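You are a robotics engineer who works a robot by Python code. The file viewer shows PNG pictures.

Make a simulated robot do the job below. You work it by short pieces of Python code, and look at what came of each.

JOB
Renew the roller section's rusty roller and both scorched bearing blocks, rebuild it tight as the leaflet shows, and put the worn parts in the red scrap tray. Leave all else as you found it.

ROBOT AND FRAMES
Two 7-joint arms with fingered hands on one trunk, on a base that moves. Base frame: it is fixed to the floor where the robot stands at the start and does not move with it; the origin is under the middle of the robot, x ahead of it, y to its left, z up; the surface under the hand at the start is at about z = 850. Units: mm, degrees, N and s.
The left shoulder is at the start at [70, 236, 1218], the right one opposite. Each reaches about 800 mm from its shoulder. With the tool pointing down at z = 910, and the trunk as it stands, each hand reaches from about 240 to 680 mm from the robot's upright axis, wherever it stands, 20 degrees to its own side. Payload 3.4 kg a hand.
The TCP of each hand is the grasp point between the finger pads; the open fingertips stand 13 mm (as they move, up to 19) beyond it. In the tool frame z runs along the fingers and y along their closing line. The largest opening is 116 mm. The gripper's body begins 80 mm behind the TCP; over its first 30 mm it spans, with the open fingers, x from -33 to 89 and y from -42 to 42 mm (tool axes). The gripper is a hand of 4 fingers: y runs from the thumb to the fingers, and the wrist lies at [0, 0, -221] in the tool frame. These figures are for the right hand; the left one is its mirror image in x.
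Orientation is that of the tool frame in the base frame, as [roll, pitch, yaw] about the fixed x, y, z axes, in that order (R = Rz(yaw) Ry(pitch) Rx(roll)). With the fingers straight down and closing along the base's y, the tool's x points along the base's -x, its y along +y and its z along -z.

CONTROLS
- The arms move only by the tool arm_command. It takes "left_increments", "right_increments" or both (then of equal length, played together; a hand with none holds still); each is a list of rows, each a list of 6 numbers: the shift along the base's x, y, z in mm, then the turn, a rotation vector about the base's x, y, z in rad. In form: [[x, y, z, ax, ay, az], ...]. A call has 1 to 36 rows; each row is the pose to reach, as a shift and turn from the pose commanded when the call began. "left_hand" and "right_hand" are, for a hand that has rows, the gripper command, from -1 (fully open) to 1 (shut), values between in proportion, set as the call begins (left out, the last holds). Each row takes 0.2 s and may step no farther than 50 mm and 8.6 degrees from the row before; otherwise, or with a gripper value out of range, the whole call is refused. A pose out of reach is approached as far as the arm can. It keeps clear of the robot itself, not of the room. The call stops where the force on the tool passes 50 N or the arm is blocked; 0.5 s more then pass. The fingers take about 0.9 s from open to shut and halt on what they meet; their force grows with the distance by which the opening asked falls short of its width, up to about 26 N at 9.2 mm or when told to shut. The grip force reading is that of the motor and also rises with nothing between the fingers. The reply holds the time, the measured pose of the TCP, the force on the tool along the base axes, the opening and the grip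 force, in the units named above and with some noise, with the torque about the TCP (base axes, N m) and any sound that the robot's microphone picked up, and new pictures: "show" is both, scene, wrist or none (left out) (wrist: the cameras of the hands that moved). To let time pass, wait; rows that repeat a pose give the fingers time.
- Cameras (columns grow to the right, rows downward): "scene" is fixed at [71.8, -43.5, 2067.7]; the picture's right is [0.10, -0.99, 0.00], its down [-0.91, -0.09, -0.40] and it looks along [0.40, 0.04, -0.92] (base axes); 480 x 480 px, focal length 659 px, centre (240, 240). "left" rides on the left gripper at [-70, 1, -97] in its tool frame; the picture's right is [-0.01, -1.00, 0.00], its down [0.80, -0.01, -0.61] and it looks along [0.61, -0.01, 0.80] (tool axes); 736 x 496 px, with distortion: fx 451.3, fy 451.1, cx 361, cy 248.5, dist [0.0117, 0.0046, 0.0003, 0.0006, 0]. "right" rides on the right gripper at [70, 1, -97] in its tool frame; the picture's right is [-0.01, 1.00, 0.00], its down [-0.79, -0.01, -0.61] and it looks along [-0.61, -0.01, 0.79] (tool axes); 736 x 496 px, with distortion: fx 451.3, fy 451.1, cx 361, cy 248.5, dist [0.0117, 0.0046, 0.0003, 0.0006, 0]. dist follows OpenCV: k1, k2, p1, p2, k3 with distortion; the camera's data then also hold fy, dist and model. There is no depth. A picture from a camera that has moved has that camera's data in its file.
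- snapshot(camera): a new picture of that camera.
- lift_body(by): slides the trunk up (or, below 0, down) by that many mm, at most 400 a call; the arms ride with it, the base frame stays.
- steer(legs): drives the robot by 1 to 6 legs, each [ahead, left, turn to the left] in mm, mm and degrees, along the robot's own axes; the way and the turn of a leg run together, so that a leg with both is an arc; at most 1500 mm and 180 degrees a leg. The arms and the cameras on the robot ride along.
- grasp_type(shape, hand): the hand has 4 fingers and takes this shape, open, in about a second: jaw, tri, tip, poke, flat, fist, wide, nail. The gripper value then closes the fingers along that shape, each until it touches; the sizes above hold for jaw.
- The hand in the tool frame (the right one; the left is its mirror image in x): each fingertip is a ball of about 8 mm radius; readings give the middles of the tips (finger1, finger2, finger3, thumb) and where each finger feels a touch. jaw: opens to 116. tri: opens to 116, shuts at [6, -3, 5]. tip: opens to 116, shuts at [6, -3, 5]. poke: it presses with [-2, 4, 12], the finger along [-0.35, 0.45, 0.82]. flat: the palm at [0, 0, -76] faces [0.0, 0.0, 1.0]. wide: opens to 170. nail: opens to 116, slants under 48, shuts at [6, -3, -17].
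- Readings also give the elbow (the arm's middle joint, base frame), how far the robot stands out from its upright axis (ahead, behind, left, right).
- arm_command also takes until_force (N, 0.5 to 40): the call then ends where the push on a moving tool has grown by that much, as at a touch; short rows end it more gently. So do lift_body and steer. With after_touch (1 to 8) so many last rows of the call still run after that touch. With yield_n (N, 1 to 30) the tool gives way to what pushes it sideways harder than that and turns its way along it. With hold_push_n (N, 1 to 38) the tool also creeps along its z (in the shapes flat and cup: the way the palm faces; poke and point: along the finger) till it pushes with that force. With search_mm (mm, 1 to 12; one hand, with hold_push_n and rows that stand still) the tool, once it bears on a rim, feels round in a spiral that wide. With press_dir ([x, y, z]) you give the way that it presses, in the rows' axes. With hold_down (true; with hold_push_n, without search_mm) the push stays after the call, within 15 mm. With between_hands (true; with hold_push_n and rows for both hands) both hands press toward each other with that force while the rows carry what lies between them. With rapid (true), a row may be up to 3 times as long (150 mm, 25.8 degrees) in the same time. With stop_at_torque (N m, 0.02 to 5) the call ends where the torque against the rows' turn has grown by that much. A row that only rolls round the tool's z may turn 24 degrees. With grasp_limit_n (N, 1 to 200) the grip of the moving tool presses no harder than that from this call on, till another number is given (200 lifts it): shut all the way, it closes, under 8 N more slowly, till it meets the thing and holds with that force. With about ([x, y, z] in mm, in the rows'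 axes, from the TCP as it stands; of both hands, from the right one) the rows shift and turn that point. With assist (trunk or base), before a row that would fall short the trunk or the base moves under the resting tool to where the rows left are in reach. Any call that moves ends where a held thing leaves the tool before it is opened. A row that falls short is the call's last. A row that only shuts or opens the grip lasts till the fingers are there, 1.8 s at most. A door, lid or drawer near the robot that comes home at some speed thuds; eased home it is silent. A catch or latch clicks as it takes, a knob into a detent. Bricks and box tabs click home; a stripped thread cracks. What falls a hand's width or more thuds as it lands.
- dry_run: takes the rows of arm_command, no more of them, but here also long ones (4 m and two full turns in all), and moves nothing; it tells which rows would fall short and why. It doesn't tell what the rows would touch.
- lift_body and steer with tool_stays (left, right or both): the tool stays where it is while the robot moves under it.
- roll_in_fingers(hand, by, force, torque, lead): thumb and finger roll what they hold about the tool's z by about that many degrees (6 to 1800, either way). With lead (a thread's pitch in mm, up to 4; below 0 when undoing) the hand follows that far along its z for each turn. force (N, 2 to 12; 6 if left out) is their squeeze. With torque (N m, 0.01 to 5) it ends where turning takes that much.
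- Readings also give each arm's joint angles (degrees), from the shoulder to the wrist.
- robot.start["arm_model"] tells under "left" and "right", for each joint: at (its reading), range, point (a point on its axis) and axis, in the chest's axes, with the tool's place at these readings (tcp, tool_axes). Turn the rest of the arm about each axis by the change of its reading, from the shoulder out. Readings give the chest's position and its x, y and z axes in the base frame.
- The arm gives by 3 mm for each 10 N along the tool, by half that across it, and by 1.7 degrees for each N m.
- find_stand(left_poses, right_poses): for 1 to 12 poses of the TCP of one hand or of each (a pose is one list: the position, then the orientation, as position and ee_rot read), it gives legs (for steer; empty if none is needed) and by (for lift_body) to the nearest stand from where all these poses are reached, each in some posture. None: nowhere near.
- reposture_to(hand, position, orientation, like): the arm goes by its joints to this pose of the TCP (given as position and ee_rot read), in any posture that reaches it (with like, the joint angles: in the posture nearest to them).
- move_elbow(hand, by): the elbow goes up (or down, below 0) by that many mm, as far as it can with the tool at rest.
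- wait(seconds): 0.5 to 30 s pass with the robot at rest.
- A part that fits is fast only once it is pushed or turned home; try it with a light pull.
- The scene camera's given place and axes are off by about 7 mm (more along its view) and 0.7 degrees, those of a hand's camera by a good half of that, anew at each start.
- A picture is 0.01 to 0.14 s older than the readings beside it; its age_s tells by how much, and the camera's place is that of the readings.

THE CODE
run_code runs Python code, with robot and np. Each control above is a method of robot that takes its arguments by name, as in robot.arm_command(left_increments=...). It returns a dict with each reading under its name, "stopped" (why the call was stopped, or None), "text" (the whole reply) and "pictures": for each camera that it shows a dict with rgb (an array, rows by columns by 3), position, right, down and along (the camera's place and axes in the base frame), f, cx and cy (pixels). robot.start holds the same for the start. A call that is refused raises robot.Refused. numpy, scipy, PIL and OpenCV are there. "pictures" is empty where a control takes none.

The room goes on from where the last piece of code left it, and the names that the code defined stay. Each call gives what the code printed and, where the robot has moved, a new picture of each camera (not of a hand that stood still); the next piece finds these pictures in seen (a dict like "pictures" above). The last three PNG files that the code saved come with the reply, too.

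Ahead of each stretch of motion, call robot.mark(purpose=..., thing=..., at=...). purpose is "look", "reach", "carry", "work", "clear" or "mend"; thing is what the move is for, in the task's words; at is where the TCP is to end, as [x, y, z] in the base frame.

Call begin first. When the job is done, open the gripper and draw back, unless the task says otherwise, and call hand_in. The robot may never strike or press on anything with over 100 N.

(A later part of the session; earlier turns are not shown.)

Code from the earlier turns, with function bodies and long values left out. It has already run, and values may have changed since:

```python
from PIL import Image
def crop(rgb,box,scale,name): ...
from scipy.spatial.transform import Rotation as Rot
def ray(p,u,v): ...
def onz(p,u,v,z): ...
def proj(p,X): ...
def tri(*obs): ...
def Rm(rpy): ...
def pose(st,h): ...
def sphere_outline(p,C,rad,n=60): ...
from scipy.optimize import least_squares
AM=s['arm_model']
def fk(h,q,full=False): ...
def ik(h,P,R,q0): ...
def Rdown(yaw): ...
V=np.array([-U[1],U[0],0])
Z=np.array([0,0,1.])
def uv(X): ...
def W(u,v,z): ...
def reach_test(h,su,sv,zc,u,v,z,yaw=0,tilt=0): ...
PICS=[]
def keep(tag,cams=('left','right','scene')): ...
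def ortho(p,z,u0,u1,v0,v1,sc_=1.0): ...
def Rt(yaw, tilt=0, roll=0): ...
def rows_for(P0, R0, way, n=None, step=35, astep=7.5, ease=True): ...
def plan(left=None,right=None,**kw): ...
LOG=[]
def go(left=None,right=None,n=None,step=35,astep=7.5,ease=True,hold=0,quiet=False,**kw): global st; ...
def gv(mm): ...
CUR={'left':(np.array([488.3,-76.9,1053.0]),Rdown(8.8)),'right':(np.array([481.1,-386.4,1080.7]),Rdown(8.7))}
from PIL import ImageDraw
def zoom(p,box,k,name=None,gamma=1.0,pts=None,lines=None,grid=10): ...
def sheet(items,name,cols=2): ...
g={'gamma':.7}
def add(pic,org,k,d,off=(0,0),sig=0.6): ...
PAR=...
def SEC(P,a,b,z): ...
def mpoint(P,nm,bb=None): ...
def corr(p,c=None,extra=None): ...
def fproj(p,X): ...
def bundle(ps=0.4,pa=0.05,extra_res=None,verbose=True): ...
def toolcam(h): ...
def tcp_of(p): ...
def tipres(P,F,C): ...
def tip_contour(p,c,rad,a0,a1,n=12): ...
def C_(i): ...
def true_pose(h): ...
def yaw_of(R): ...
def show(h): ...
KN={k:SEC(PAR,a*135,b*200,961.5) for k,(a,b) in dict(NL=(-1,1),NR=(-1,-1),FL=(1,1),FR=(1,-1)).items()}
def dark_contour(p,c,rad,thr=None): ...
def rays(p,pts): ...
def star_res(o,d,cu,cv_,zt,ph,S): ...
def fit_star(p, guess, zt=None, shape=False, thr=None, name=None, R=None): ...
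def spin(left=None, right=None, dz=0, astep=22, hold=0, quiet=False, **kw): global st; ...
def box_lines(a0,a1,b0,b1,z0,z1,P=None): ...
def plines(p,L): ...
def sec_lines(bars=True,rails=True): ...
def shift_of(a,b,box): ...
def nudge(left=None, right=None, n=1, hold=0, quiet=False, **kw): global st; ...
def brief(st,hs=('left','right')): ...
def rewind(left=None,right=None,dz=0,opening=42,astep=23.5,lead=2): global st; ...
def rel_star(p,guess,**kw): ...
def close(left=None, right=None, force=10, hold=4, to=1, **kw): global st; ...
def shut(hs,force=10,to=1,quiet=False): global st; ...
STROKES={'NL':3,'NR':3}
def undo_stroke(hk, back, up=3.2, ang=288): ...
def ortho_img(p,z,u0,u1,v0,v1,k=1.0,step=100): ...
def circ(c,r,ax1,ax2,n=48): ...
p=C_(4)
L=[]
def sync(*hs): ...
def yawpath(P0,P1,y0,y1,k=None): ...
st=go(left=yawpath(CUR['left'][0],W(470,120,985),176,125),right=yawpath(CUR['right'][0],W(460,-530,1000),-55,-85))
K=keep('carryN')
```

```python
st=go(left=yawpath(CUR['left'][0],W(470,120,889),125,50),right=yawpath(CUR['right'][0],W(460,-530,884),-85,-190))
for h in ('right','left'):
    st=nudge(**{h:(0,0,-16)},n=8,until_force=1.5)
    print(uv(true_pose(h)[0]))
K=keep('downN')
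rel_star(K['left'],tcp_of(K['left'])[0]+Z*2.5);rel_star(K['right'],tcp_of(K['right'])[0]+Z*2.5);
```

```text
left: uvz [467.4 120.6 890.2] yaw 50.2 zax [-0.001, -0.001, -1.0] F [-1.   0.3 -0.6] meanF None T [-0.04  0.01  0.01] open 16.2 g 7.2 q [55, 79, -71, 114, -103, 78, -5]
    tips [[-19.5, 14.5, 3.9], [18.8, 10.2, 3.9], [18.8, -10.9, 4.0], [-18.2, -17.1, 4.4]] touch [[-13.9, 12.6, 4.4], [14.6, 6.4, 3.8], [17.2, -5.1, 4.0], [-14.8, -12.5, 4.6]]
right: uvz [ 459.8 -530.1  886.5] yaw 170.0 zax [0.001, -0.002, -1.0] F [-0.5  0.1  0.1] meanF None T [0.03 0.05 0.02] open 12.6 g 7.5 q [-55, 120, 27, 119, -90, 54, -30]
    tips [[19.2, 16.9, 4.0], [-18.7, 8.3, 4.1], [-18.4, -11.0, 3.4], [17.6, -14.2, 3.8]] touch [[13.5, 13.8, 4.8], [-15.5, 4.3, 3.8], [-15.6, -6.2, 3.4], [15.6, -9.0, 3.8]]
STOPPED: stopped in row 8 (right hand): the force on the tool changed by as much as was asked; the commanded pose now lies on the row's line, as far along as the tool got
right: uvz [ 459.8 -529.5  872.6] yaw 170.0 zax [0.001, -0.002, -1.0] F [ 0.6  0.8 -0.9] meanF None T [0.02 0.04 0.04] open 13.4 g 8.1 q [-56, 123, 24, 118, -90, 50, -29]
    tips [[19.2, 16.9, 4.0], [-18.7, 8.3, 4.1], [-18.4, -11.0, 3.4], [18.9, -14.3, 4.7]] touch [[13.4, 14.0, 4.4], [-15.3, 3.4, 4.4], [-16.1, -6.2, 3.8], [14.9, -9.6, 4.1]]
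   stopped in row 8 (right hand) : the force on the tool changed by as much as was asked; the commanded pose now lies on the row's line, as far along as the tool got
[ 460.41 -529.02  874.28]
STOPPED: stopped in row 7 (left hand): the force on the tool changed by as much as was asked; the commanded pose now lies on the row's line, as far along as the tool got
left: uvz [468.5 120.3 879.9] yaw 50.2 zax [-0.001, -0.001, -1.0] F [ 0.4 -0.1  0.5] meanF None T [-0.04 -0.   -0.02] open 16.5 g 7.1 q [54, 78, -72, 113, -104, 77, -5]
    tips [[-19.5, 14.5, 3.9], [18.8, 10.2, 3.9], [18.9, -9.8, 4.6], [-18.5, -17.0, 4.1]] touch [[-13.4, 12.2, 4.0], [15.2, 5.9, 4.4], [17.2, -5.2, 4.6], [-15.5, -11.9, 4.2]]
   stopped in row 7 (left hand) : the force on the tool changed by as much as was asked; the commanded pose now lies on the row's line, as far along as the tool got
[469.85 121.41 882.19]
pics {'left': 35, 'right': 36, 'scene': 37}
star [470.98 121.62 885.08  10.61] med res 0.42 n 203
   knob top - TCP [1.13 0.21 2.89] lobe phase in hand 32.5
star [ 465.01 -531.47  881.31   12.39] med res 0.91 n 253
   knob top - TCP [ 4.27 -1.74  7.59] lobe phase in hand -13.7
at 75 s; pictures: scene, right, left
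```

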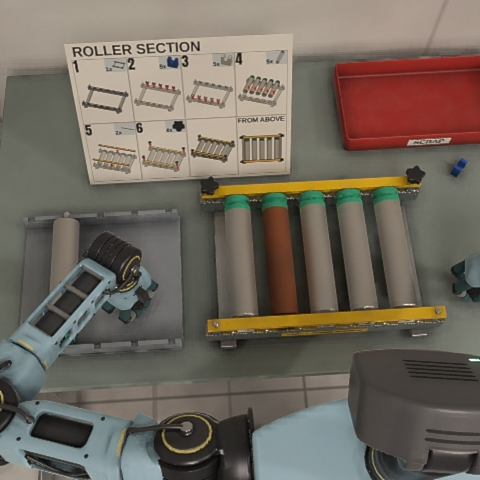

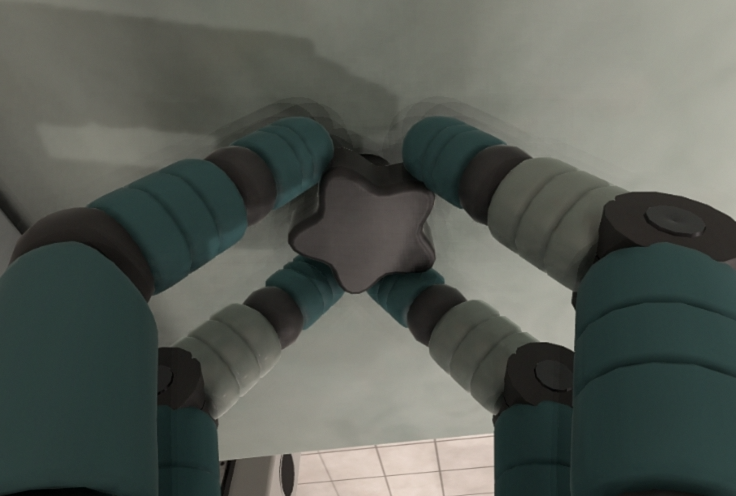

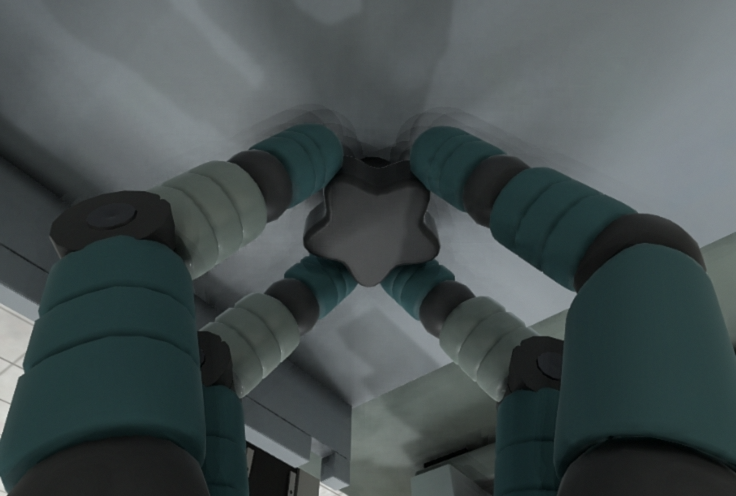

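```python
PARK={'NL':(uv(true_pose('left')[0]),50.2),'NR':(uv(true_pose('right')[0]),170.)}
def release(hs,opening=44,rise=30,lead=2,n=3):
    global st
    pl={}
    for h in hs:
        pl[h+'_increments']=[[0.]*6]*lead+[[0,0,float(rise*(i/n)**1.5),0,0,0] for i in range(1,n+1)]
        pl[h+'_hand']=gv(opening);CUR[h]=(CUR[h][0]+Z*rise,CUR[h][1])
    st=robot.arm_command(**pl);LOG.append(st);brief(st,hs);return st
robot.mark(purpose='clear',thing='near star knobs',at=list(W(460,-530,910)))
st=release(('left','right'),opening=44,rise=35)
K=keep('relN',('left','right'))
xl=rel_star(K['left'],W(469,121,882),name='a.png');xr=rel_star(K['right'],W(460,-529,876),name='b.png')
sync('left','right')
robot.mark(purpose='reach',thing='far star knobs',at=list(KN['FR']))
st=go(left=[(W(490,100,985),Rt(40)),(W(669,-34,1020),Rt(-20))],right=[(W(490,-515,985),Rt(160)),(W(669,-434,1020),Rt(110))])
K=keep('hoverF')
```

```text
left: uvz [467.9 122.8 913.9] yaw 50.2 zax [-0.001, -0.001, -1.0] F [0.3 0.3 0.4] meanF None T [ 0.01 -0.02  0.  ] open 43.8 g 0.0 q [56, 81, -69, 116, -100, 81, -5]
    tips [[-19.5, 29.0, 4.2], [19.2, 29.7, 4.3], [19.5, -29.6, 3.7], [-19.1, -29.8, 5.1]] touch None
right: uvz [ 460.6 -529.8  907.5] yaw 170.1 zax [0.003, -0.002, -1.0] F [-1.2 -0.1  0.4] meanF None T [-0.01  0.02  0.  ] open 44.0 g 0.1 q [-48, 120, 24, 121, -87, 56, -31]
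    tips [[19.0, 29.4, 5.0], [-18.8, 30.6, 4.9], [-19.1, -30.2, 4.3], [18.5, -30.4, 5.5]] touch None
pics {'left': 38, 'right': 39}
star [469.95 120.63 884.    14.26] med res 0.11 n 160
   knob top - TCP [  1.58  -0.14 -31.21] lobe phase in hand -36.0
star [ 539.8  -550.21 1000.79   16.36] med res 0.00 n 109
   knob top - TCP [ 79.83 -19.45  91.66] lobe phase in hand -9.7
left: uvz [ 638.9  -13.1 1014.5] yaw -9.8 zax [-0.0, -0.002, -1.0] F [0.2 0.1 0. ] meanF None T [ 0.02  0.06 -0.01] open 43.8 g 0.1 q [79, 35, -68, 74, -104, 102, -64]
    tips [[-19.5, 29.0, 4.2], [19.2, 29.7, 4.3], [19.5, -29.6, 3.7], [-19.1, -29.8, 5.1]] touch None
right: uvz [ 628.4 -450.9 1012.7] yaw 121.0 zax [0.001, 0.002, -1.0] F [ 0.  -0.5 -0.4] meanF None T [-0.01  0.    0.04] open 44.0 g 0.1 q [-65, 147, 54, 78, -65, 74, 4]
    tips [[19.0, 29.4, 5.0], [-18.8, 30.6, 4.9], [-19.1, -30.2, 4.3], [18.5, -30.4, 5.5]] touch None
   right hand out of reach, approached as far as the arm can : row 10 (row 10: joint 1, 2 at its end (1 is at the shoulder); short by 9.0 mm and 2.0 degrees)
pics {'left': 40, 'right': 41, 'scene': 42}
at 80 s; pictures: scene, right, left, a.png, b.png
```

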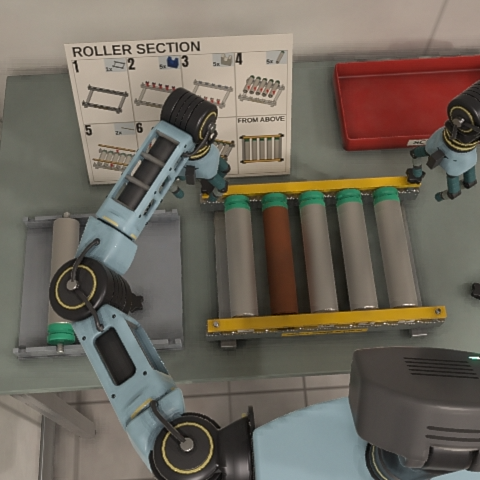

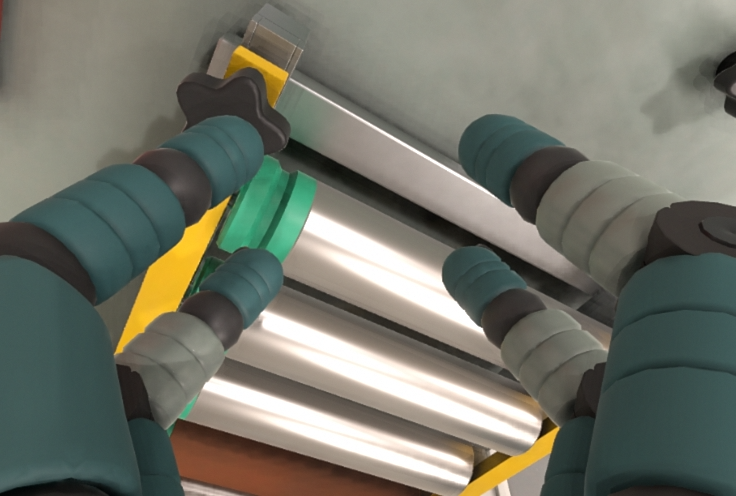

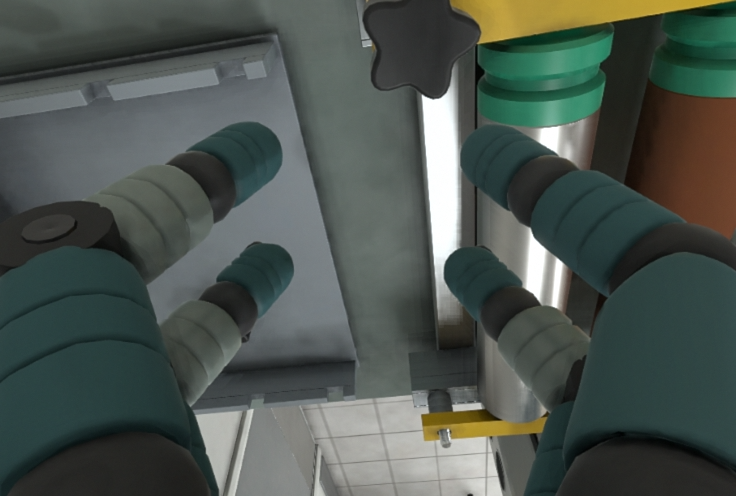

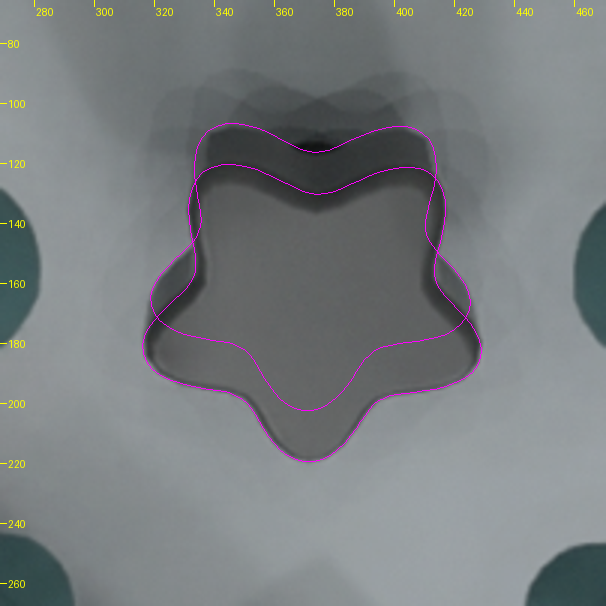

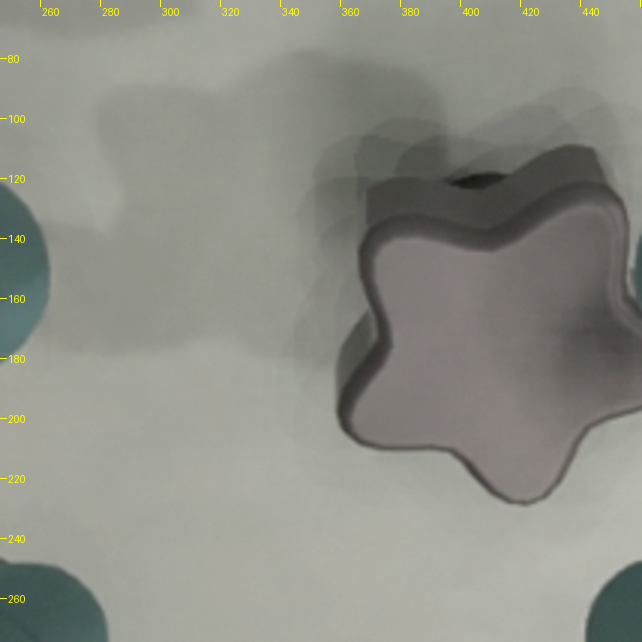

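```python
sheet([(PICS[39],(300,60,560,300),3,g),(PICS[41],(636,20,736,160),4,g),(PICS[42],(440,260,480,320),8,g),(PICS[42],(110,275,160,330),8,g)],'a.png')
x=fit_star(C_(39),W(462,-542,877),zt=877,thr=150)
print(onz(C_(39),410,177,877),uv(onz(C_(39),410,177,877)))
print(uv(onz(C_(42),478,291,872)))
sync('left','right')
pl=plan(right=yawpath(CUR['right'][0],W(669,-434,1010),121,0))
print(robot.dry_run(**pl)['text'])
```

```text
star [ 463.99 -546.94  877.      8.56] med res 1.59 n 56
[ 530.19 -472.28  877.  ] [ 454.56 -545.46  877.  ]
[ 453.32 -541.09  872.  ]
right hand would fall short: row 3, 4, 5, 6, 7, 8, 9, 10, 11, 12, 13, 14, 15, 16, 17, 18, 19 (row 3: joint 1, 2 at its end (1 is at the shoulder); short by 4.0 mm and 5.0 degrees; another posture of the arm reaches the last pose; with assist the robot looks for a place from which the rows are in reach)
right fingertips at the last pose, as now bent (base frame): [[702.0, -304.0, 1004.0], [739.0, -298.0, 1004.0], [748.0, -358.0, 1005.0], [710.0, -363.0, 1004.0]]
at 80 s; pictures: scene, a.png
```

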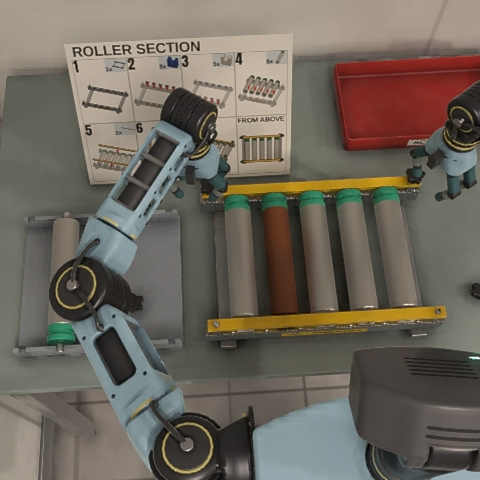

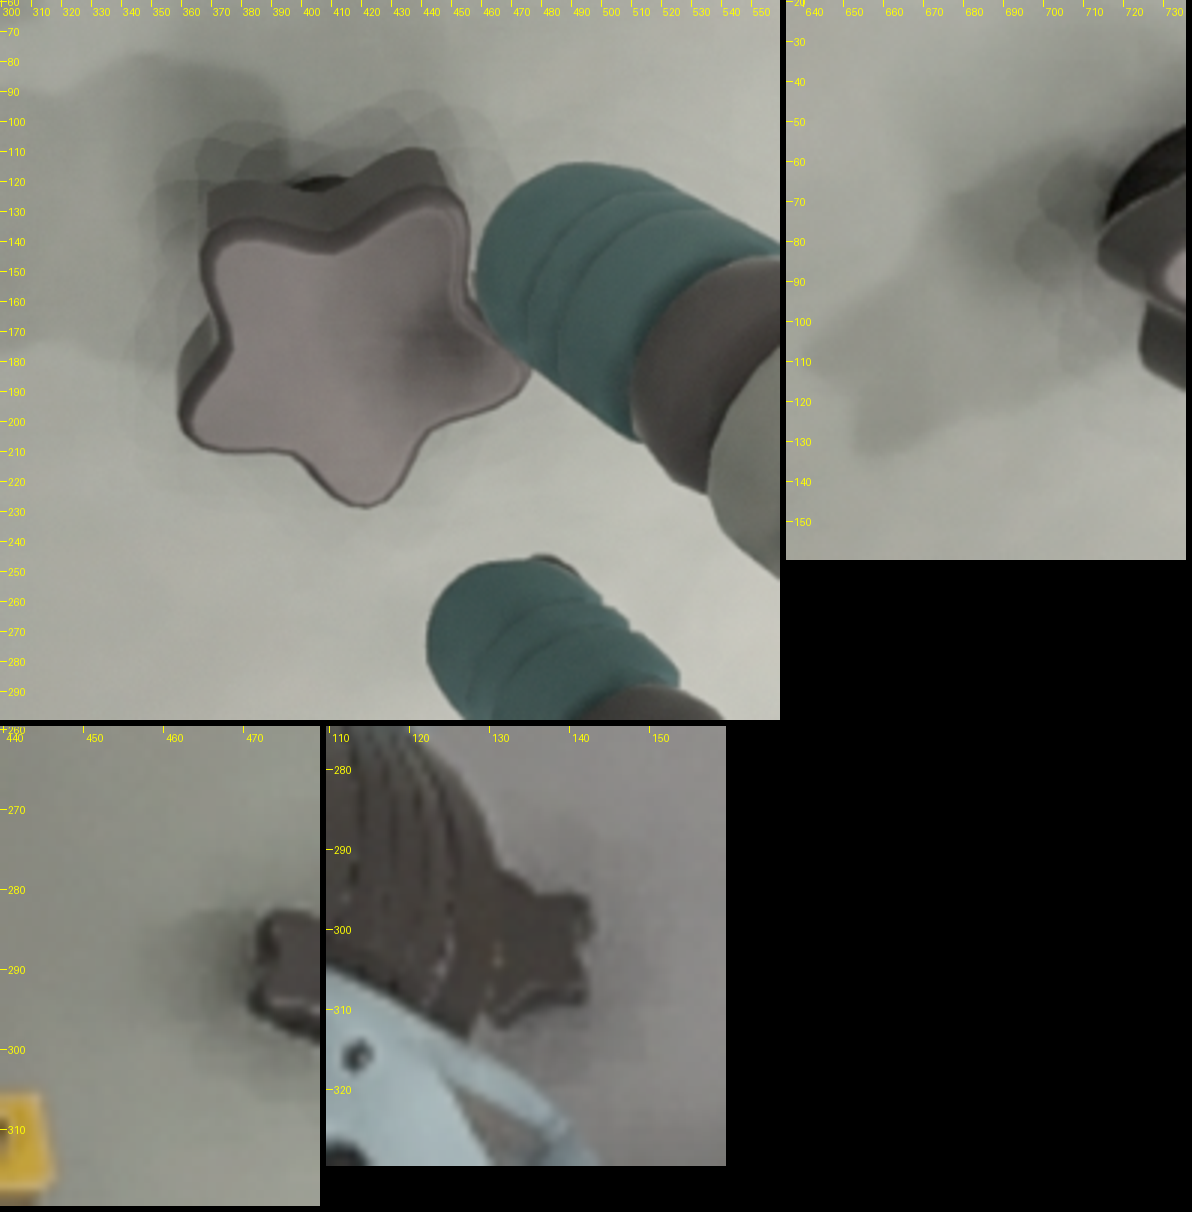

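```python
PARK['NR']=(np.array([455.,-545.5,875]),170.)
pl=plan(right=[(W(590,-490,1085),Rt(110))])
print(robot.dry_run(**pl)['text'])
def chest_pose():
    L=[x for x in LOG if x['robot x, y, heading']==st['robot x, y, heading'] and abs(x['trunk travel left (down, up)'][1]-st['trunk travel left (down, up)'][1])<1]+[st]
    return np.mean([x['chest position'] for x in L],0),Rot.from_matrix([np.array(x['chest axes']).T for x in L]).mean().as_matrix()
def ikw(h,P,R,q0):
    Pc,Rc=chest_pose();return ik(h,Rc.T@(P-Pc),Rc.T@R,np.array(q0,float))
print(chest_pose())
q,e=ikw('right',W(669,-434,1060),Rt(-18),[80,36,-80,77,-100,95,140]);print(q,e)
q0,e=ikw('right',W(590,-490,1085),Rt(110),st['right_joint angles']);print(q0,e)
Pc,Rc=chest_pose()
for f in np.linspace(0,1,9):
    P,R=fk('right',q0+(q-q0)*f);print(uv(Pc+Rc@P),uv(Rc@R[:,2]))
```

```text
every row is in reach
right fingertips at the last pose, as now bent (base frame): [[638.0, -429.0, 1079.0], [620.0, -395.0, 1079.0], [672.0, -367.0, 1080.0], [691.0, -400.0, 1079.0]]
(array([ 106.26, -220.56, 1220.1 ]), array([[ 0.99, -0.15,  0.  ],
       [ 0.15,  0.99,  0.  ],
       [-0.  , -0.  ,  1.  ]]))
[ 105.57   25.51 -107.85   57.66  -72.31   88.43  137.87] 0.005303834843521231
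[-51.38 138.41  49.8   87.07 -61.15  80.54  13.12] 0.009533059374257278
[ 589.99 -490.   1085.  ] [ 0.  0. -1.]
[ 575.58 -656.51 1127.77] [ 0.1  -0.01 -0.99]
[ 523.65 -762.02 1109.43] [ 0.16  0.09 -0.98]
[ 493.09 -785.24 1040.88] [ 0.18  0.28 -0.94]
[ 508.4  -732.51  969.63] [ 0.15  0.47 -0.87]
[ 552.54 -633.95  935.32] [ 0.05  0.58 -0.81]
[ 597.11 -530.74  944.8 ] [-0.08  0.55 -0.83]
[ 633.1  -458.57  986.2 ] [-0.13  0.34 -0.93]
[ 669. -434. 1060.] [ 0.  0. -1.]
at 80 s; pictures: scene
```

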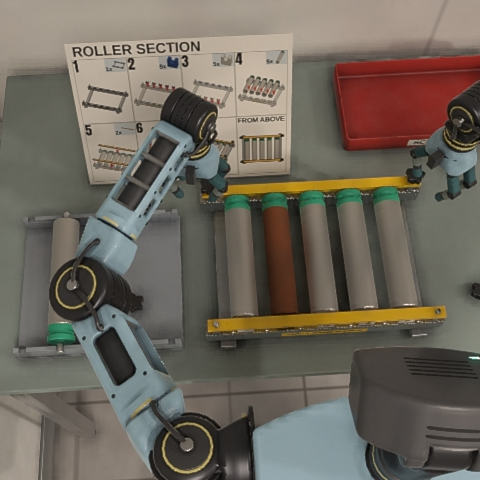

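```python
def ik_near(h,P,R,q0,wt=0.02):
    Pc,Rc=chest_pose();P=Rc.T@(P-Pc);R=Rc.T@R
    lo,hi=np.array(AM[h]['range']).T;q0=np.array(q0,float)
    def f(q):
        p,r=fk(h,q);return np.r_[p-P,Rot.from_matrix(r@R.T).as_rotvec()*200,(q-q0)*wt]
    o=least_squares(f,np.clip(q0,lo+1,hi-1),bounds=(lo,hi),max_nfev=60);return o.x,np.linalg.norm(o.fun[:6])
for Sp in [(500,-560,1085),(450,-620,1085),(430,-700,1085),(520,-660,1085)]:
    q0,e0=ik_near('right',W(*Sp),Rt(70),[-40,110,37,124,-80,78,60])
    for Ep,like in [((560,-520,1085),[70,60,-60,100,-80,95,120]),((669,-434,1070),[80,36,-70,77,-100,100,140]),((520,-600,1085),[50,80,-40,110,-80,95,100])]:
        q,e=ik_near('right',W(*Ep),Rt(0),like)
        X=np.array([uv(Pc+Rc@fk('right',q0+(q-q0)*f)[0]) for f in np.linspace(0,1,15)])
        Ln=np.linspace(Sp,Ep,15)
        print(Sp,q0.round(),Ep,q.round(),round(e0+e,1),'dev',np.linalg.norm(X-Ln,axis=1).max().round(),'minz',X[:,2].min().round(),'minv',X[:,1].min().round())
```

```text
(500, -560, 1085) [-36. 114.  42. 109. -70.  87.  55.] (560, -520, 1085) [ 82.  55. -64.  95. -93. 109. 129.] 0.0 dev 133.0 minz 1041.0 minv -667.0
(500, -560, 1085) [-36. 114.  42. 109. -70.  87.  55.] (669, -434, 1070) [  89.   25.  -72.   57. -101.  104.  121.] 0.0 dev 209.0 minz 966.0 minv -704.0
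(500, -560, 1085) [-36. 114.  42. 109. -70.  87.  55.] (520, -600, 1085) [ 65.  67. -44. 101. -95. 114. 120.] 0.0 dev 106.0 minz 1065.0 minv -676.0
(450, -620, 1085) [-30.  94.  44. 116. -81. 101.  49.] (560, -520, 1085) [ 82.  55. -64.  95. -93. 109. 129.] 0.0 dev 68.0 minz 1042.0 minv -643.0
(450, -620, 1085) [-30.  94.  44. 116. -81. 101.  49.] (669, -434, 1070) [  89.   25.  -72.   57. -101.  104.  121.] 0.0 dev 131.0 minz 974.0 minv -666.0
(450, -620, 1085) [-30.  94.  44. 116. -81. 101.  49.] (520, -600, 1085) [ 65.  67. -44. 101. -95. 114. 120.] 0.0 dev 48.0 minz 1063.0 minv -652.0
(430, -700, 1085) [ 16. 121. -22. 110. -62.  78.  26.] (560, -520, 1085) [ 82.  55. -64.  95. -93. 109. 129.] 0.0 dev 67.0 minz 1034.0 minv -702.0
(430, -700, 1085) [ 16. 121. -22. 110. -62.  78.  26.] (669, -434, 1070) [  89.   25.  -72.   57. -101.  104.  121.] 0.0 dev 118.0 minz 988.0 minv -715.0
(430, -700, 1085) [ 16. 121. -22. 110. -62.  78.  26.] (520, -600, 1085) [ 65.  67. -44. 101. -95. 114. 120.] 0.0 dev 45.0 minz 1056.0 minv -701.0
(520, -660, 1085) [-36. 109.  40.  95. -74.  91.  37.] (560, -520, 1085) [ 82.  55. -64.  95. -93. 109. 129.] 0.0 dev 126.0 minz 1026.0 minv -717.0
(520, -660, 1085) [-36. 109.  40.  95. -74.  91.  37.] (669, -434, 1070) [  89.   25.  -72.   57. -101.  104.  121.] 0.0 dev 209.0 minz 943.0 minv -754.0
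(520, -660, 1085) [-36. 109.  40.  95. -74.  91.  37.] (520, -600, 1085) [ 65.  67. -44. 101. -95. 114. 120.] 0.0 dev 98.0 minz 1055.0 minv -718.0
at 80 s; pictures: none, as the robot has not moved
```

```python
robot.mark(purpose='mend',thing='right arm posture, on the way to the far star knob',at=list(W(570,-520,1070)))
pl=plan(right=[(W(590,-490,1050),Rt(110)),(W(470,-600,1075),Rt(70))])
print(robot.dry_run(**pl)['text'][:200])
st=go(right=[(W(590,-490,1050),Rt(110)),(W(470,-600,1075),Rt(70))])
def rpy(R): return [float(a) for a in Rot.from_matrix(R).as_euler('xyz',degrees=True)]
def repost(h,P,R,like):
    global st
    st=robot.reposture_to(hand=h,position=[float(a) for a in P],orientation=rpy(R),like=[float(a) for a in like]);LOG.append(st);CUR[h]=(P,R);brief(st,[h])
try:
    repost('right',W(570,-520,1070),Rt(-18),[82,55,-70,95,-93,105,147])
except robot.Refused as e: print(e)
K=keep('repost',('right','scene'))
```

```text
every row is in reach
right fingertips at the last pose, as now bent (base frame): [[519.0, -537.0, 1069.0], [527.0, -500.0, 1069.0], [586.0, -512.0, 1070.0], [578.0, -549.0, 1069.0]]
right: uvz [ 469.3 -602.4 1075.4] yaw 69.9 zax [-0.001, -0.002, -1.0] F [-0.1  1.4  0.4] meanF None T [-0.01 -0.03  0.03] open 43.9 g 0.1 q [-30, 100, 40, 115, -78, 95, 52]
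    tips [[19.0, 29.4, 5.0], [-18.8, 30.6, 4.9], [-19.1, -30.2, 4.3], [18.5, -30.4, 5.5]] touch None
right: uvz [ 568.5 -519.9 1068.6] yaw -18.0 zax [-0.006, 0.004, -1.0] F [ 1.3 -0.9  0. ] meanF None T [ 0.01 -0.01 -0.05] open 43.9 g 0.0 q [80, 55, -66, 94, -94, 107, 146]
    tips [[19.0, 29.4, 5.0], [-18.8, 30.6, 4.9], [-19.1, -30.2, 4.3], [18.5, -30.4, 5.5]] touch None
pics {'right': 43, 'scene': 44}
at 86 s; pictures: scene, right
```

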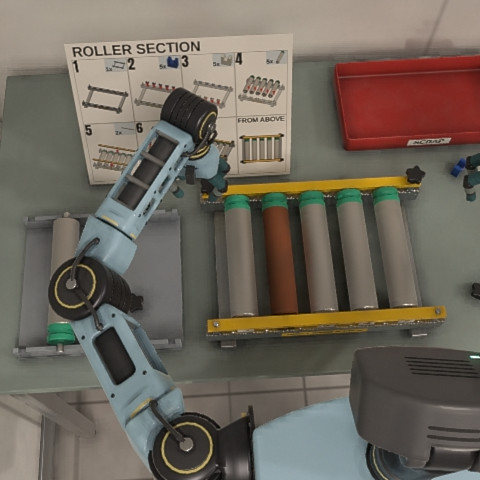

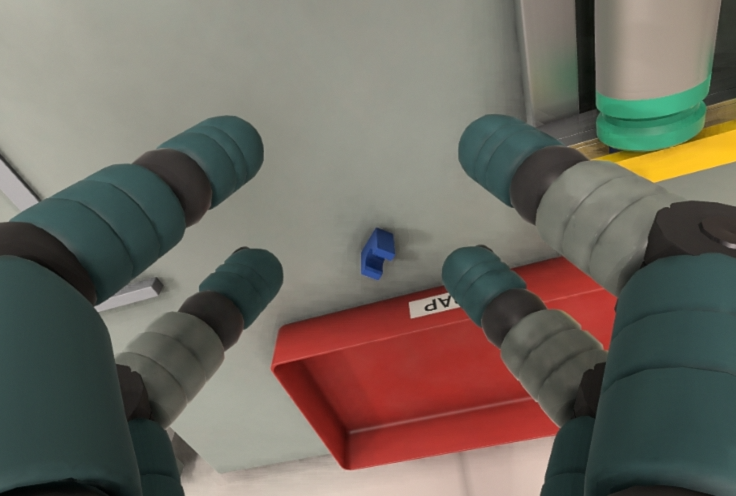

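```python
sync('left','right')
robot.mark(purpose='reach',thing='far star knobs',at=list(KN['FR']))
kw=dict(left=[(W(669.5,-33.7,1005),Rt(-30))],right=[(W(669.5,-433.7,1005),Rt(-18))])
print(robot.dry_run(**plan(**kw))['text'][:200])
st=go(**kw)
K=keep('hoverF2')
dl,pl_,xl=rel_star(K['left'],KN['FL']+Z,zt=962);dr,pr_,xr=rel_star(K['right'],KN['FR']+Z,zt=962)
ortho_img(C_(43),850,400,1100,-1000,-200,1.3).save('a.png')
```

```text
every row is in reach
left fingertips at the last pose, as now bent (base frame): [[695.0, 88.0, 1001.0], [660.0, 102.0, 1000.0], [638.0, 46.0, 1001.0], [673.0, 32.0, 1000.0]]
right fingertips at the 
left: uvz [ 668.7  -32.  1005.7] yaw -29.9 zax [-0.003, 0.002, -1.0] F [-0.   1.1 -1.2] meanF None T [-0.01 -0.01  0.01] open 43.8 g 0.1 q [81, 27, -72, 61, -104, 98, -89]
    tips [[-19.5, 29.0, 4.2], [19.2, 29.7, 4.3], [19.5, -29.6, 3.7], [-19.1, -29.8, 5.1]] touch None
right: uvz [ 670.  -433.9 1004.4] yaw -18.1 zax [-0.002, 0.001, -1.0] F [-0.5  0.8  0.3] meanF None T [-0.   -0.03  0.01] open 43.9 g 0.0 q [81, 27, -72, 62, -104, 98, 140]
    tips [[19.0, 29.4, 5.0], [-18.8, 30.6, 4.9], [-19.1, -30.2, 4.3], [18.5, -30.4, 5.5]] touch None
pics {'left': 45, 'right': 46, 'scene': 47}
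star [669.04 -33.5  962.    53.75] med res 0.15 n 212
   knob top - TCP [ -0.61  -1.39 -43.7 ] lobe phase in hand 11.8
star [ 669.96 -433.28  960.53   53.8 ] med res 0.11 n 183
   knob top - TCP [ -0.24   1.01 -43.83] lobe phase in hand -0.1
at 87 s; pictures: scene, right, left, a.png
```

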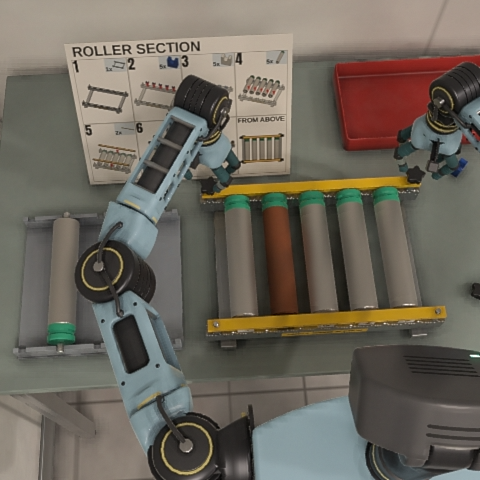

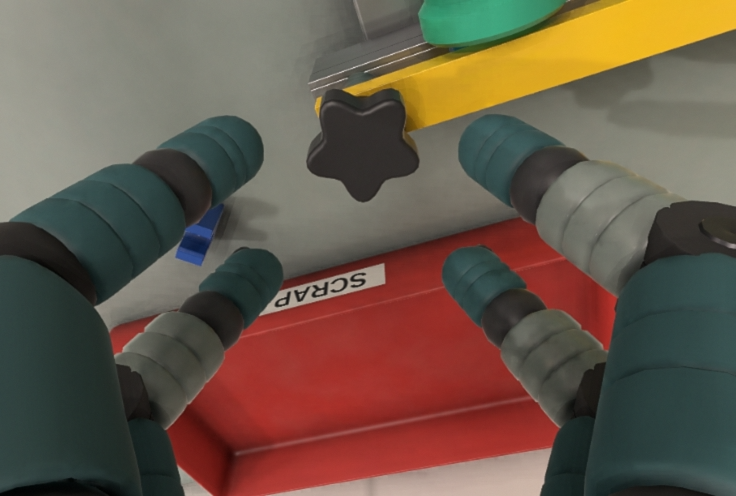

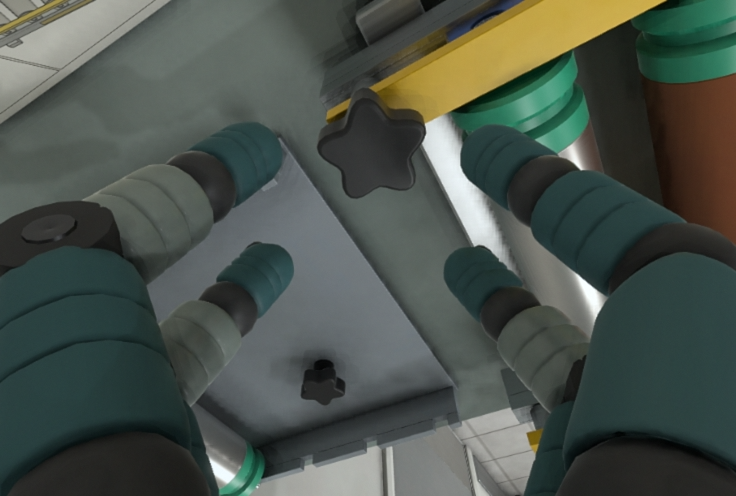

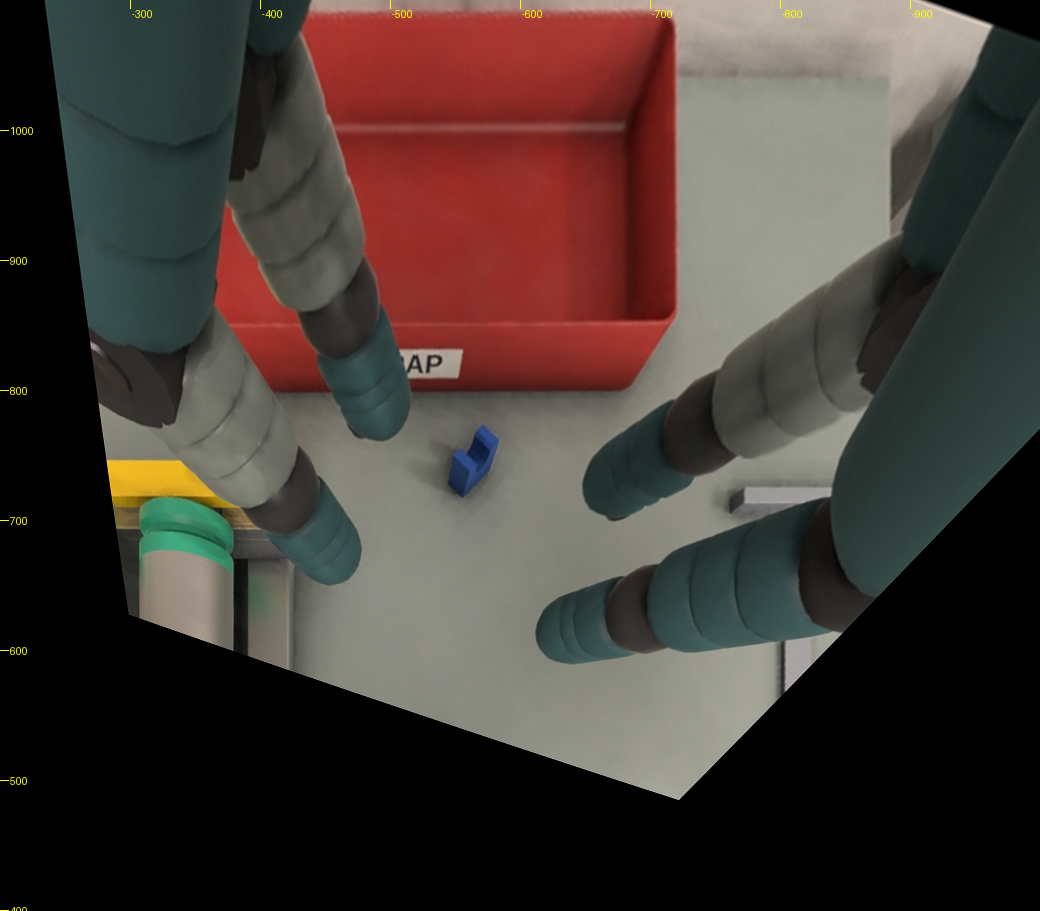

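```python
for h in ('left','right'): CUR[h]=tcp_of(K[h])
TL=CUR['left'][0]+W(*dl)-Z*2.5;TR=CUR['right'][0]+W(*dr)-Z*2.5
st=go(left=[(TL+Z*22,Rt(-75)),(TL,Rt(-90))],right=[(TR+Z*22,Rt(-18)),(TR,Rt(-18))],left_hand=gv(40),right_hand=gv(40))
K=keep('atF',('left','right'))
dl,pl_,xl=rel_star(K['left'],KN['FL']+Z);dr,pr_,xr=rel_star(K['right'],KN['FR']+Z)
```

```text
left: uvz [668.8 -33.7 958.6] yaw -90.1 zax [0.002, -0.002, -1.0] F [0.2 0.2 0. ] meanF None T [-0.01 -0.01 -0.04] open 39.8 g 0.1 q [78, 27, -76, 60, -103, 91, -148]
    tips [[-19.7, 28.1, 5.2], [18.9, 28.5, 3.9], [19.1, -27.3, 4.2], [-19.1, -28.1, 4.8]] touch None
right: uvz [ 671.7 -432.5  958.7] yaw -18.1 zax [0.003, -0.003, -1.0] F [0.5 0.9 0.3] meanF None T [ 0.03  0.01 -0.01] open 39.5 g 0.0 q [77, 27, -73, 61, -106, 93, 140]
    tips [[19.7, 27.7, 5.6], [-19.1, 28.2, 3.4], [-19.3, -27.7, 4.1], [18.7, -28.4, 4.5]] touch None
pics {'left': 48, 'right': 49}
star [669.11 -33.72 961.6   53.95] med res 0.11 n 194
   knob top - TCP [-0.64 -0.31  3.42] lobe phase in hand 0.1
star [ 669.42 -434.02  963.22   54.04] med res 0.13 n 240
   knob top - TCP [-1.25 -0.7   2.66] lobe phase in hand 0.1
at 90 s; pictures: scene, right, left
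```

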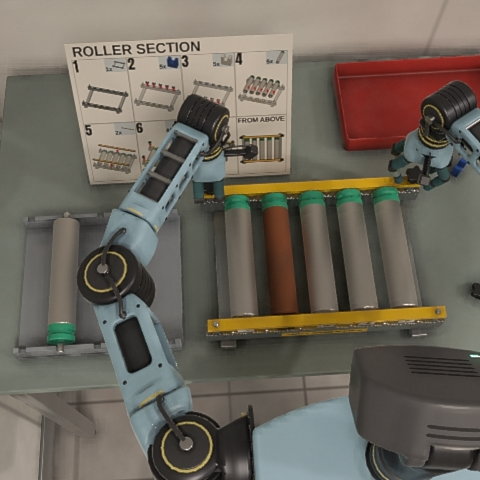

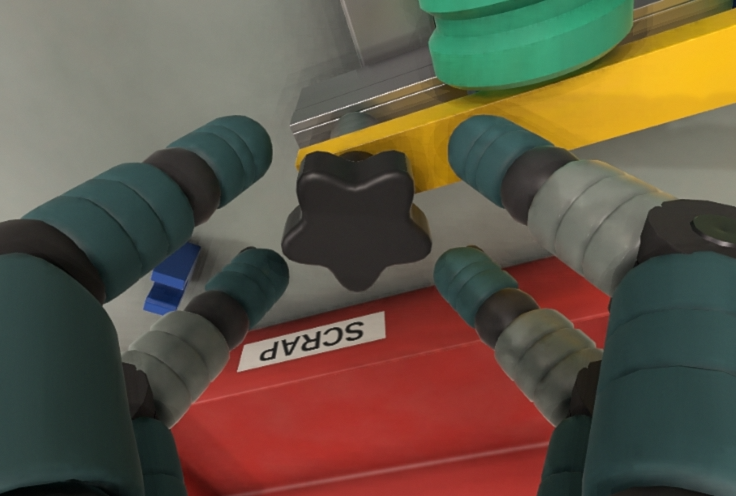

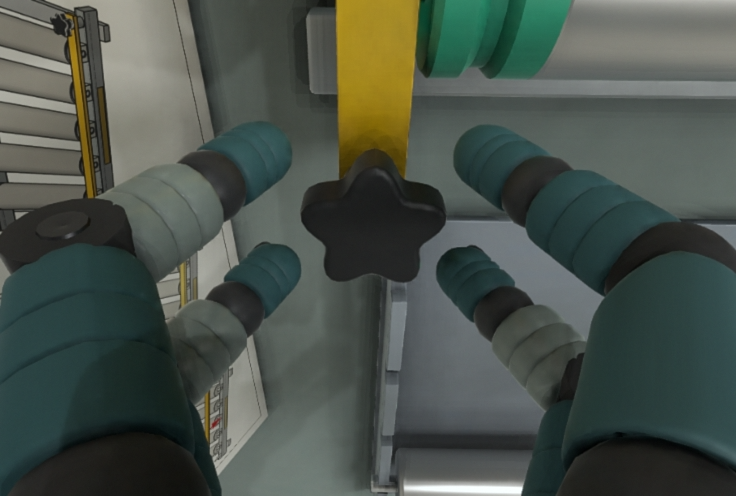

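```python
robot.mark(purpose='work',thing='far star knobs',at=list(KN['FR']))
st=close(left=(-0.6,-0.3,0.5,0),right=(-1.2,-0.7,0,0),force=12,hold=8)
tz=lambda st:[st[h+'_torque'][2] for h in ('left','right')]
for a in (3,3,4,8):
    st=spin(left=a,right=a,hold=1,quiet=True)
    print(a,tz(st),[round(yaw_of(pose(st,h)[1]),1) for h in ('left','right')],st['left_opening'],st['right_opening'],[k for k in st if 'sound' in k])
    K=keep('ease',('left','right'))
    for h,k in (('left','FL'),('right','FR')): rel_star(K[h],KN[k]+Z,zt=tcp_of(K[h])[0][2]+3)
```

```text
left: uvz [668.8 -32.4 959.8] yaw -90.0 zax [0.002, -0.002, -1.0] F [-0.9  2.  -0.3] meanF [-0.2  0.2  0.2] T [ 0.02 -0.   -0.03] open 10.9 g 8.2 q [78, 27, -76, 61, -103, 91, -148]
    tips [[-19.2, 10.4, 4.0], [18.7, 17.1, 4.1], [18.6, -16.9, 4.3], [-19.7, -9.5, 3.8]] touch [[-16.7, 5.3, 5.1], [15.2, 11.8, 4.4], [15.7, -11.7, 4.7], [-17.3, -5.4, 4.3]]
right: uvz [ 670.3 -432.5  959.2] yaw -18.1 zax [0.004, -0.003, -1.0] F [-0.4 -0.5 -0.4] meanF [-0.6 -0.4  0.2] T [-0.02 -0.03  0.  ] open 15.9 g 8.4 q [76, 28, -73, 62, -106, 93, 140]
    tips [[18.9, 15.8, 4.0], [-19.0, 11.1, 4.6], [-18.9, -9.5, 3.7], [18.6, -16.3, 3.0]] touch [[14.5, 12.1, 4.0], [-15.8, 5.0, 4.8], [-15.0, -6.1, 4.1], [15.2, -12.0, 3.3]]
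3 [-0.05, -0.04] [-87.1, -15.2] 10.2 16.4 []
pics {'left': 50, 'right': 51}
star [668.6  -32.88 962.13  55.59] med res 1.47 n 268
   knob top - TCP [0.27 0.03 3.  ] lobe phase in hand -1.2
star [ 670.55 -433.81  963.92   57.  ] med res 0.38 n 263
   knob top - TCP [-0.    0.12  3.  ] lobe phase in hand 0.2
3 [-0.03, -0.03] [-84.3, -12.2] 10.2 16.4 []
pics {'left': 52, 'right': 53}
star [670.   -31.67 960.39  58.12] med res 1.69 n 276
   knob top - TCP [0.37 0.03 3.  ] lobe phase in hand -1.5
star [ 670.82 -433.14  961.83   60.07] med res 0.45 n 267
   knob top - TCP [0.03 0.12 3.  ] lobe phase in hand 0.2
4 [-0.04, -0.03] [-80.3, -7.8] 10.2 16.4 []
pics {'left': 54, 'right': 55}
star [669.45 -33.94 961.46  62.69] med res 2.39 n 320
   knob top - TCP [0.36 0.11 3.  ] lobe phase in hand -1.0
star [ 670.52 -433.51  961.69   64.56] med res 1.43 n 318
   knob top - TCP [-0.11  0.06  3.  ] lobe phase in hand 0.3
8 [-0.04, -0.04] [-72.0, -0.0] 10.2 16.4 []
pics {'left': 56, 'right': 57}
star [668.86 -32.3  961.52  70.54] med res 1.68 n 289
   knob top - TCP [0.37 0.15 3.  ] lobe phase in hand -1.3
star [ 668.53 -433.42  961.79    0.29] med res 0.29 n 218
   knob top - TCP [-0.05  0.06  3.  ] lobe phase in hand 0.2
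at 96 s; pictures: scene, right, left
```

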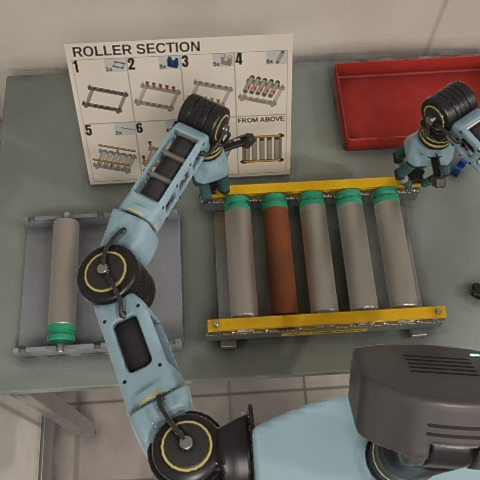

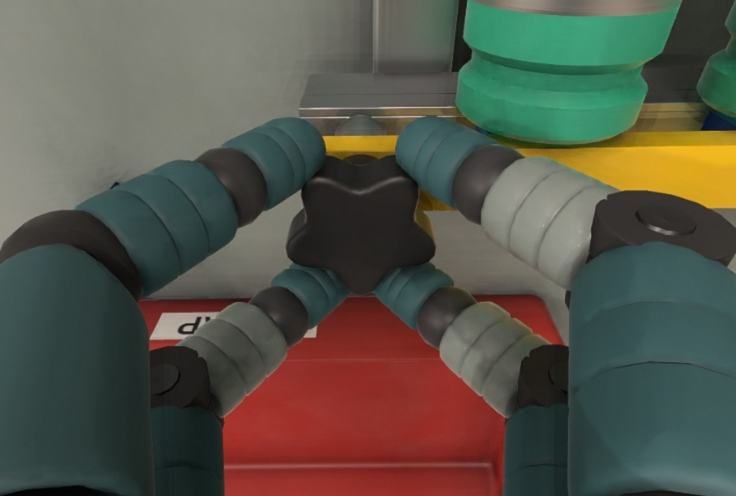

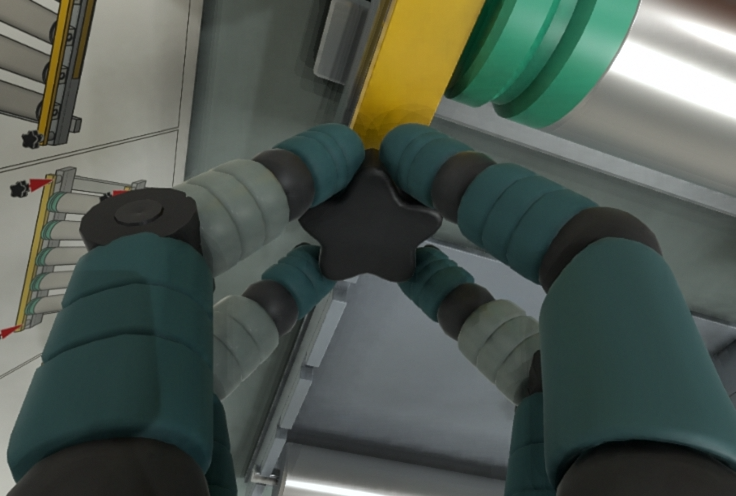

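```python
st=spin(left=270,right=270,dz=1.5,stop_at_torque=1.0)
STROKES.update(FL=1,FR=1)
def undo_stroke(hk,back,up=3.2,ang=288,test=True,force=10):
    hs=tuple(hk)
    rewind(**{h:-ang for h in hs},dz=back,opening=38,lead=1)
    K=keep('rew',hs);cor={}
    for h in hs: cor[h]=rel_star(K[h],tcp_of(K[h])[0]+Z*2.5)[0]
    shut(hs,force=force,quiet=True)
    st=spin(**{h:ang for h in hs},dz=up,hold=2 if test else 0,stop_at_torque=1.0)
    for h in hs: STROKES[hk[h]]=STROKES.get(hk[h],0)+1
    return {h:st[h+('_mean force' if test else '_wrist_force')][2] for h in hs},cor
back={'left':-0.6,'right':-0.6}
for i in range(2):
    fz,cor=undo_stroke({'left':'FL','right':'FR'},back,up=1.5,test=False);print('==',STROKES,fz)
    back={h:(cor[h][0]*0.7,cor[h][1]*0.7,-0.6+0.7*(cor[h][2]-2.7)) if np.abs(cor[h][:2]).max()<3 and abs(cor[h][2]-2.7)<3 else -0.6 for h in cor}
```

```text
left: uvz [669.6 -33.8 960.2] yaw -161.7 zax [-0.007, 0.003, -1.0] F [ 4.3  3.6 -3.2] meanF None T [ 0.   -0.06 -0.01] open 10.3 g 11.6 q [68, 22, -55, 60, -122, 101, 136]
    tips [[-18.7, 8.3, 3.8], [19.2, 15.7, 4.0], [18.3, -16.3, 4.7], [-19.3, -9.8, 4.5]] touch [[-15.2, 4.7, 4.0], [15.0, 11.8, 4.0], [15.1, -12.4, 4.4], [-17.5, -4.5, 3.8]]
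right: uvz [ 668.8 -432.9  959.1] yaw -89.5 zax [-0.009, -0.007, -1.0] F [-2.  -2.6 -0.4] meanF None T [-0.01 -0.01 -0.02] open 16.3 g 11.9 q [82, 28, -85, 61, -97, 89, -148]
    tips [[18.9, 15.8, 4.0], [-18.4, 9.9, 2.7], [-18.9, -9.5, 3.7], [19.2, -14.7, 2.7]] touch [[15.0, 12.5, 4.3], [-16.1, 4.7, 2.9], [-15.3, -5.6, 3.9], [14.5, -11.7, 3.1]]
left: uvz [668.8 -33.2 960.3] yaw -90.1 zax [-0.0, 0.0, -1.0] F [ 0.3 -0.3 -0.3] meanF None T [-0.04  0.01 -0.01] open 39.8 g 0.1 q [79, 27, -78, 60, -102, 91, -148]
    tips [[-19.6, 26.6, 4.9], [19.1, 28.5, 3.5], [18.3, -27.1, 3.8], [-19.1, -27.1, 4.1]] touch None
right: uvz [ 669.2 -433.5  961.8] yaw -17.9 zax [0.002, -0.01, -1.0] F [ 0.6  0.  -0.4] meanF None T [-0.03  0.03 -0.02] open 36.9 g 0.2 q [77, 27, -74, 62, -106, 93, 140]
    tips [[19.3, 27.2, 4.8], [-18.9, 26.6, 5.0], [-18.9, -27.5, 5.4], [17.5, -27.2, 5.4]] touch None
pics {'left': 58, 'right': 59}
star [668.53 -34.86 963.42  53.33] med res 0.12 n 192
   knob top - TCP [0.51 0.2  2.28] lobe phase in hand -0.5
star [ 669.71 -434.5   963.05   54.88] med res 0.13 n 235
   knob top - TCP [ 0.55 -0.    1.56] lobe phase in hand 0.6
left: uvz [669.  -32.7 960.8] yaw -162.2 zax [-0.004, 0.001, -1.0] F [2.1 2.  0.4] meanF None T [ 0.01 -0.04 -0.03] open 11.8 g 9.9 q [69, 23, -57, 60, -120, 100, 136]
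    tips [[-18.0, 9.8, 3.8], [19.0, 17.3, 3.7], [18.5, -15.5, 3.6], [-19.0, -9.7, 4.1]] touch [[-16.1, 5.3, 4.2], [15.1, 12.1, 4.0], [13.6, -12.8, 4.0], [-16.3, -4.8, 3.8]]
right: uvz [ 668.2 -431.4  961.2] yaw -90.0 zax [-0.002, -0.009, -1.0] F [-0.3  1.5 -1.1] meanF None T [ 0.01  0.02 -0.03] open 13.2 g 9.7 q [83, 28, -85, 61, -97, 88, -147]
    tips [[18.8, 16.0, 3.8], [-19.7, 10.3, 4.3], [-18.5, -9.8, 3.8], [19.5, -14.4, 3.8]] touch [[13.5, 13.4, 4.5], [-16.0, 5.3, 4.1], [-18.8, -5.5, 4.0], [14.9, -10.8, 3.2]]
== {'NL': 5, 'NR': 5, 'FL': 2, 'FR': 2} {'left': 0.4, 'right': -1.1}
left: uvz [668.7 -35.1 961.5] yaw -90.3 zax [0.003, -0.004, -1.0] F [ 0.1 -0.6  0.1] meanF None T [ 0.02 -0.   -0.05] open 37.5 g 0.0 q [79, 27, -78, 61, -102, 91, -148]
    tips [[-18.9, 27.0, 4.7], [18.5, 27.3, 4.5], [19.1, -27.1, 5.1], [-19.8, -26.7, 5.1]] touch None
right: uvz [ 668.6 -431.3  960.9] yaw -17.8 zax [0.005, -0.002, -1.0] F [-0.3 -0.9 -0.1] meanF None T [ 0.03 -0.01 -0.04] open 38.4 g 0.1 q [77, 27, -74, 61, -105, 92, 140]
    tips [[18.8, 27.2, 5.6], [-19.3, 27.0, 5.7], [-19.1, -27.2, 5.1], [19.5, -26.8, 4.9]] touch None
pics {'left': 60, 'right': 61}
star [668.72 -32.97 964.49  52.23] med res 0.11 n 191
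   knob top - TCP [0.21 0.76 2.51] lobe phase in hand -1.5
star [ 668.1  -434.36  964.58   51.6 ] med res 0.18 n 263
   knob top - TCP [ 0.21 -1.02  2.56] lobe phase in hand -2.6
left: uvz [668.6 -32.8 962.4] yaw -161.9 zax [-0.011, 0.0, -1.0] F [-3.1  1.4  0. ] meanF None T [ 0.01  0.01 -0.04] open 9.5 g 10.2 q [68, 23, -56, 60, -120, 100, 136]
    tips [[-18.9, 8.4, 3.8], [19.4, 18.7, 4.1], [18.7, -15.7, 4.5], [-19.6, -9.5, 4.5]] touch [[-15.4, 4.3, 3.6], [14.8, 13.8, 4.0], [14.8, -11.2, 4.2], [-15.6, -5.8, 4.7]]
right: uvz [ 668.  -432.9  961.8] yaw -89.9 zax [-0.007, -0.007, -1.0] F [ 1.8  2.1 -4.2] meanF None T [ 0.05 -0.03  0.  ] open 13.8 g 10.6 q [83, 28, -85, 60, -97, 89, -148]
    tips [[19.2, 15.2, 3.8], [-18.9, 8.9, 3.7], [-17.9, -13.0, 3.3], [19.1, -15.0, 4.4]] touch [[13.9, 13.7, 3.0], [-15.1, 5.3, 3.4], [-16.4, -7.2, 4.5], [14.7, -10.5, 3.6]]
== {'NL': 5, 'NR': 5, 'FL': 3, 'FR': 3} {'left': 0.0, 'right': -4.2}
at 120 s; pictures: scene, right, left
```

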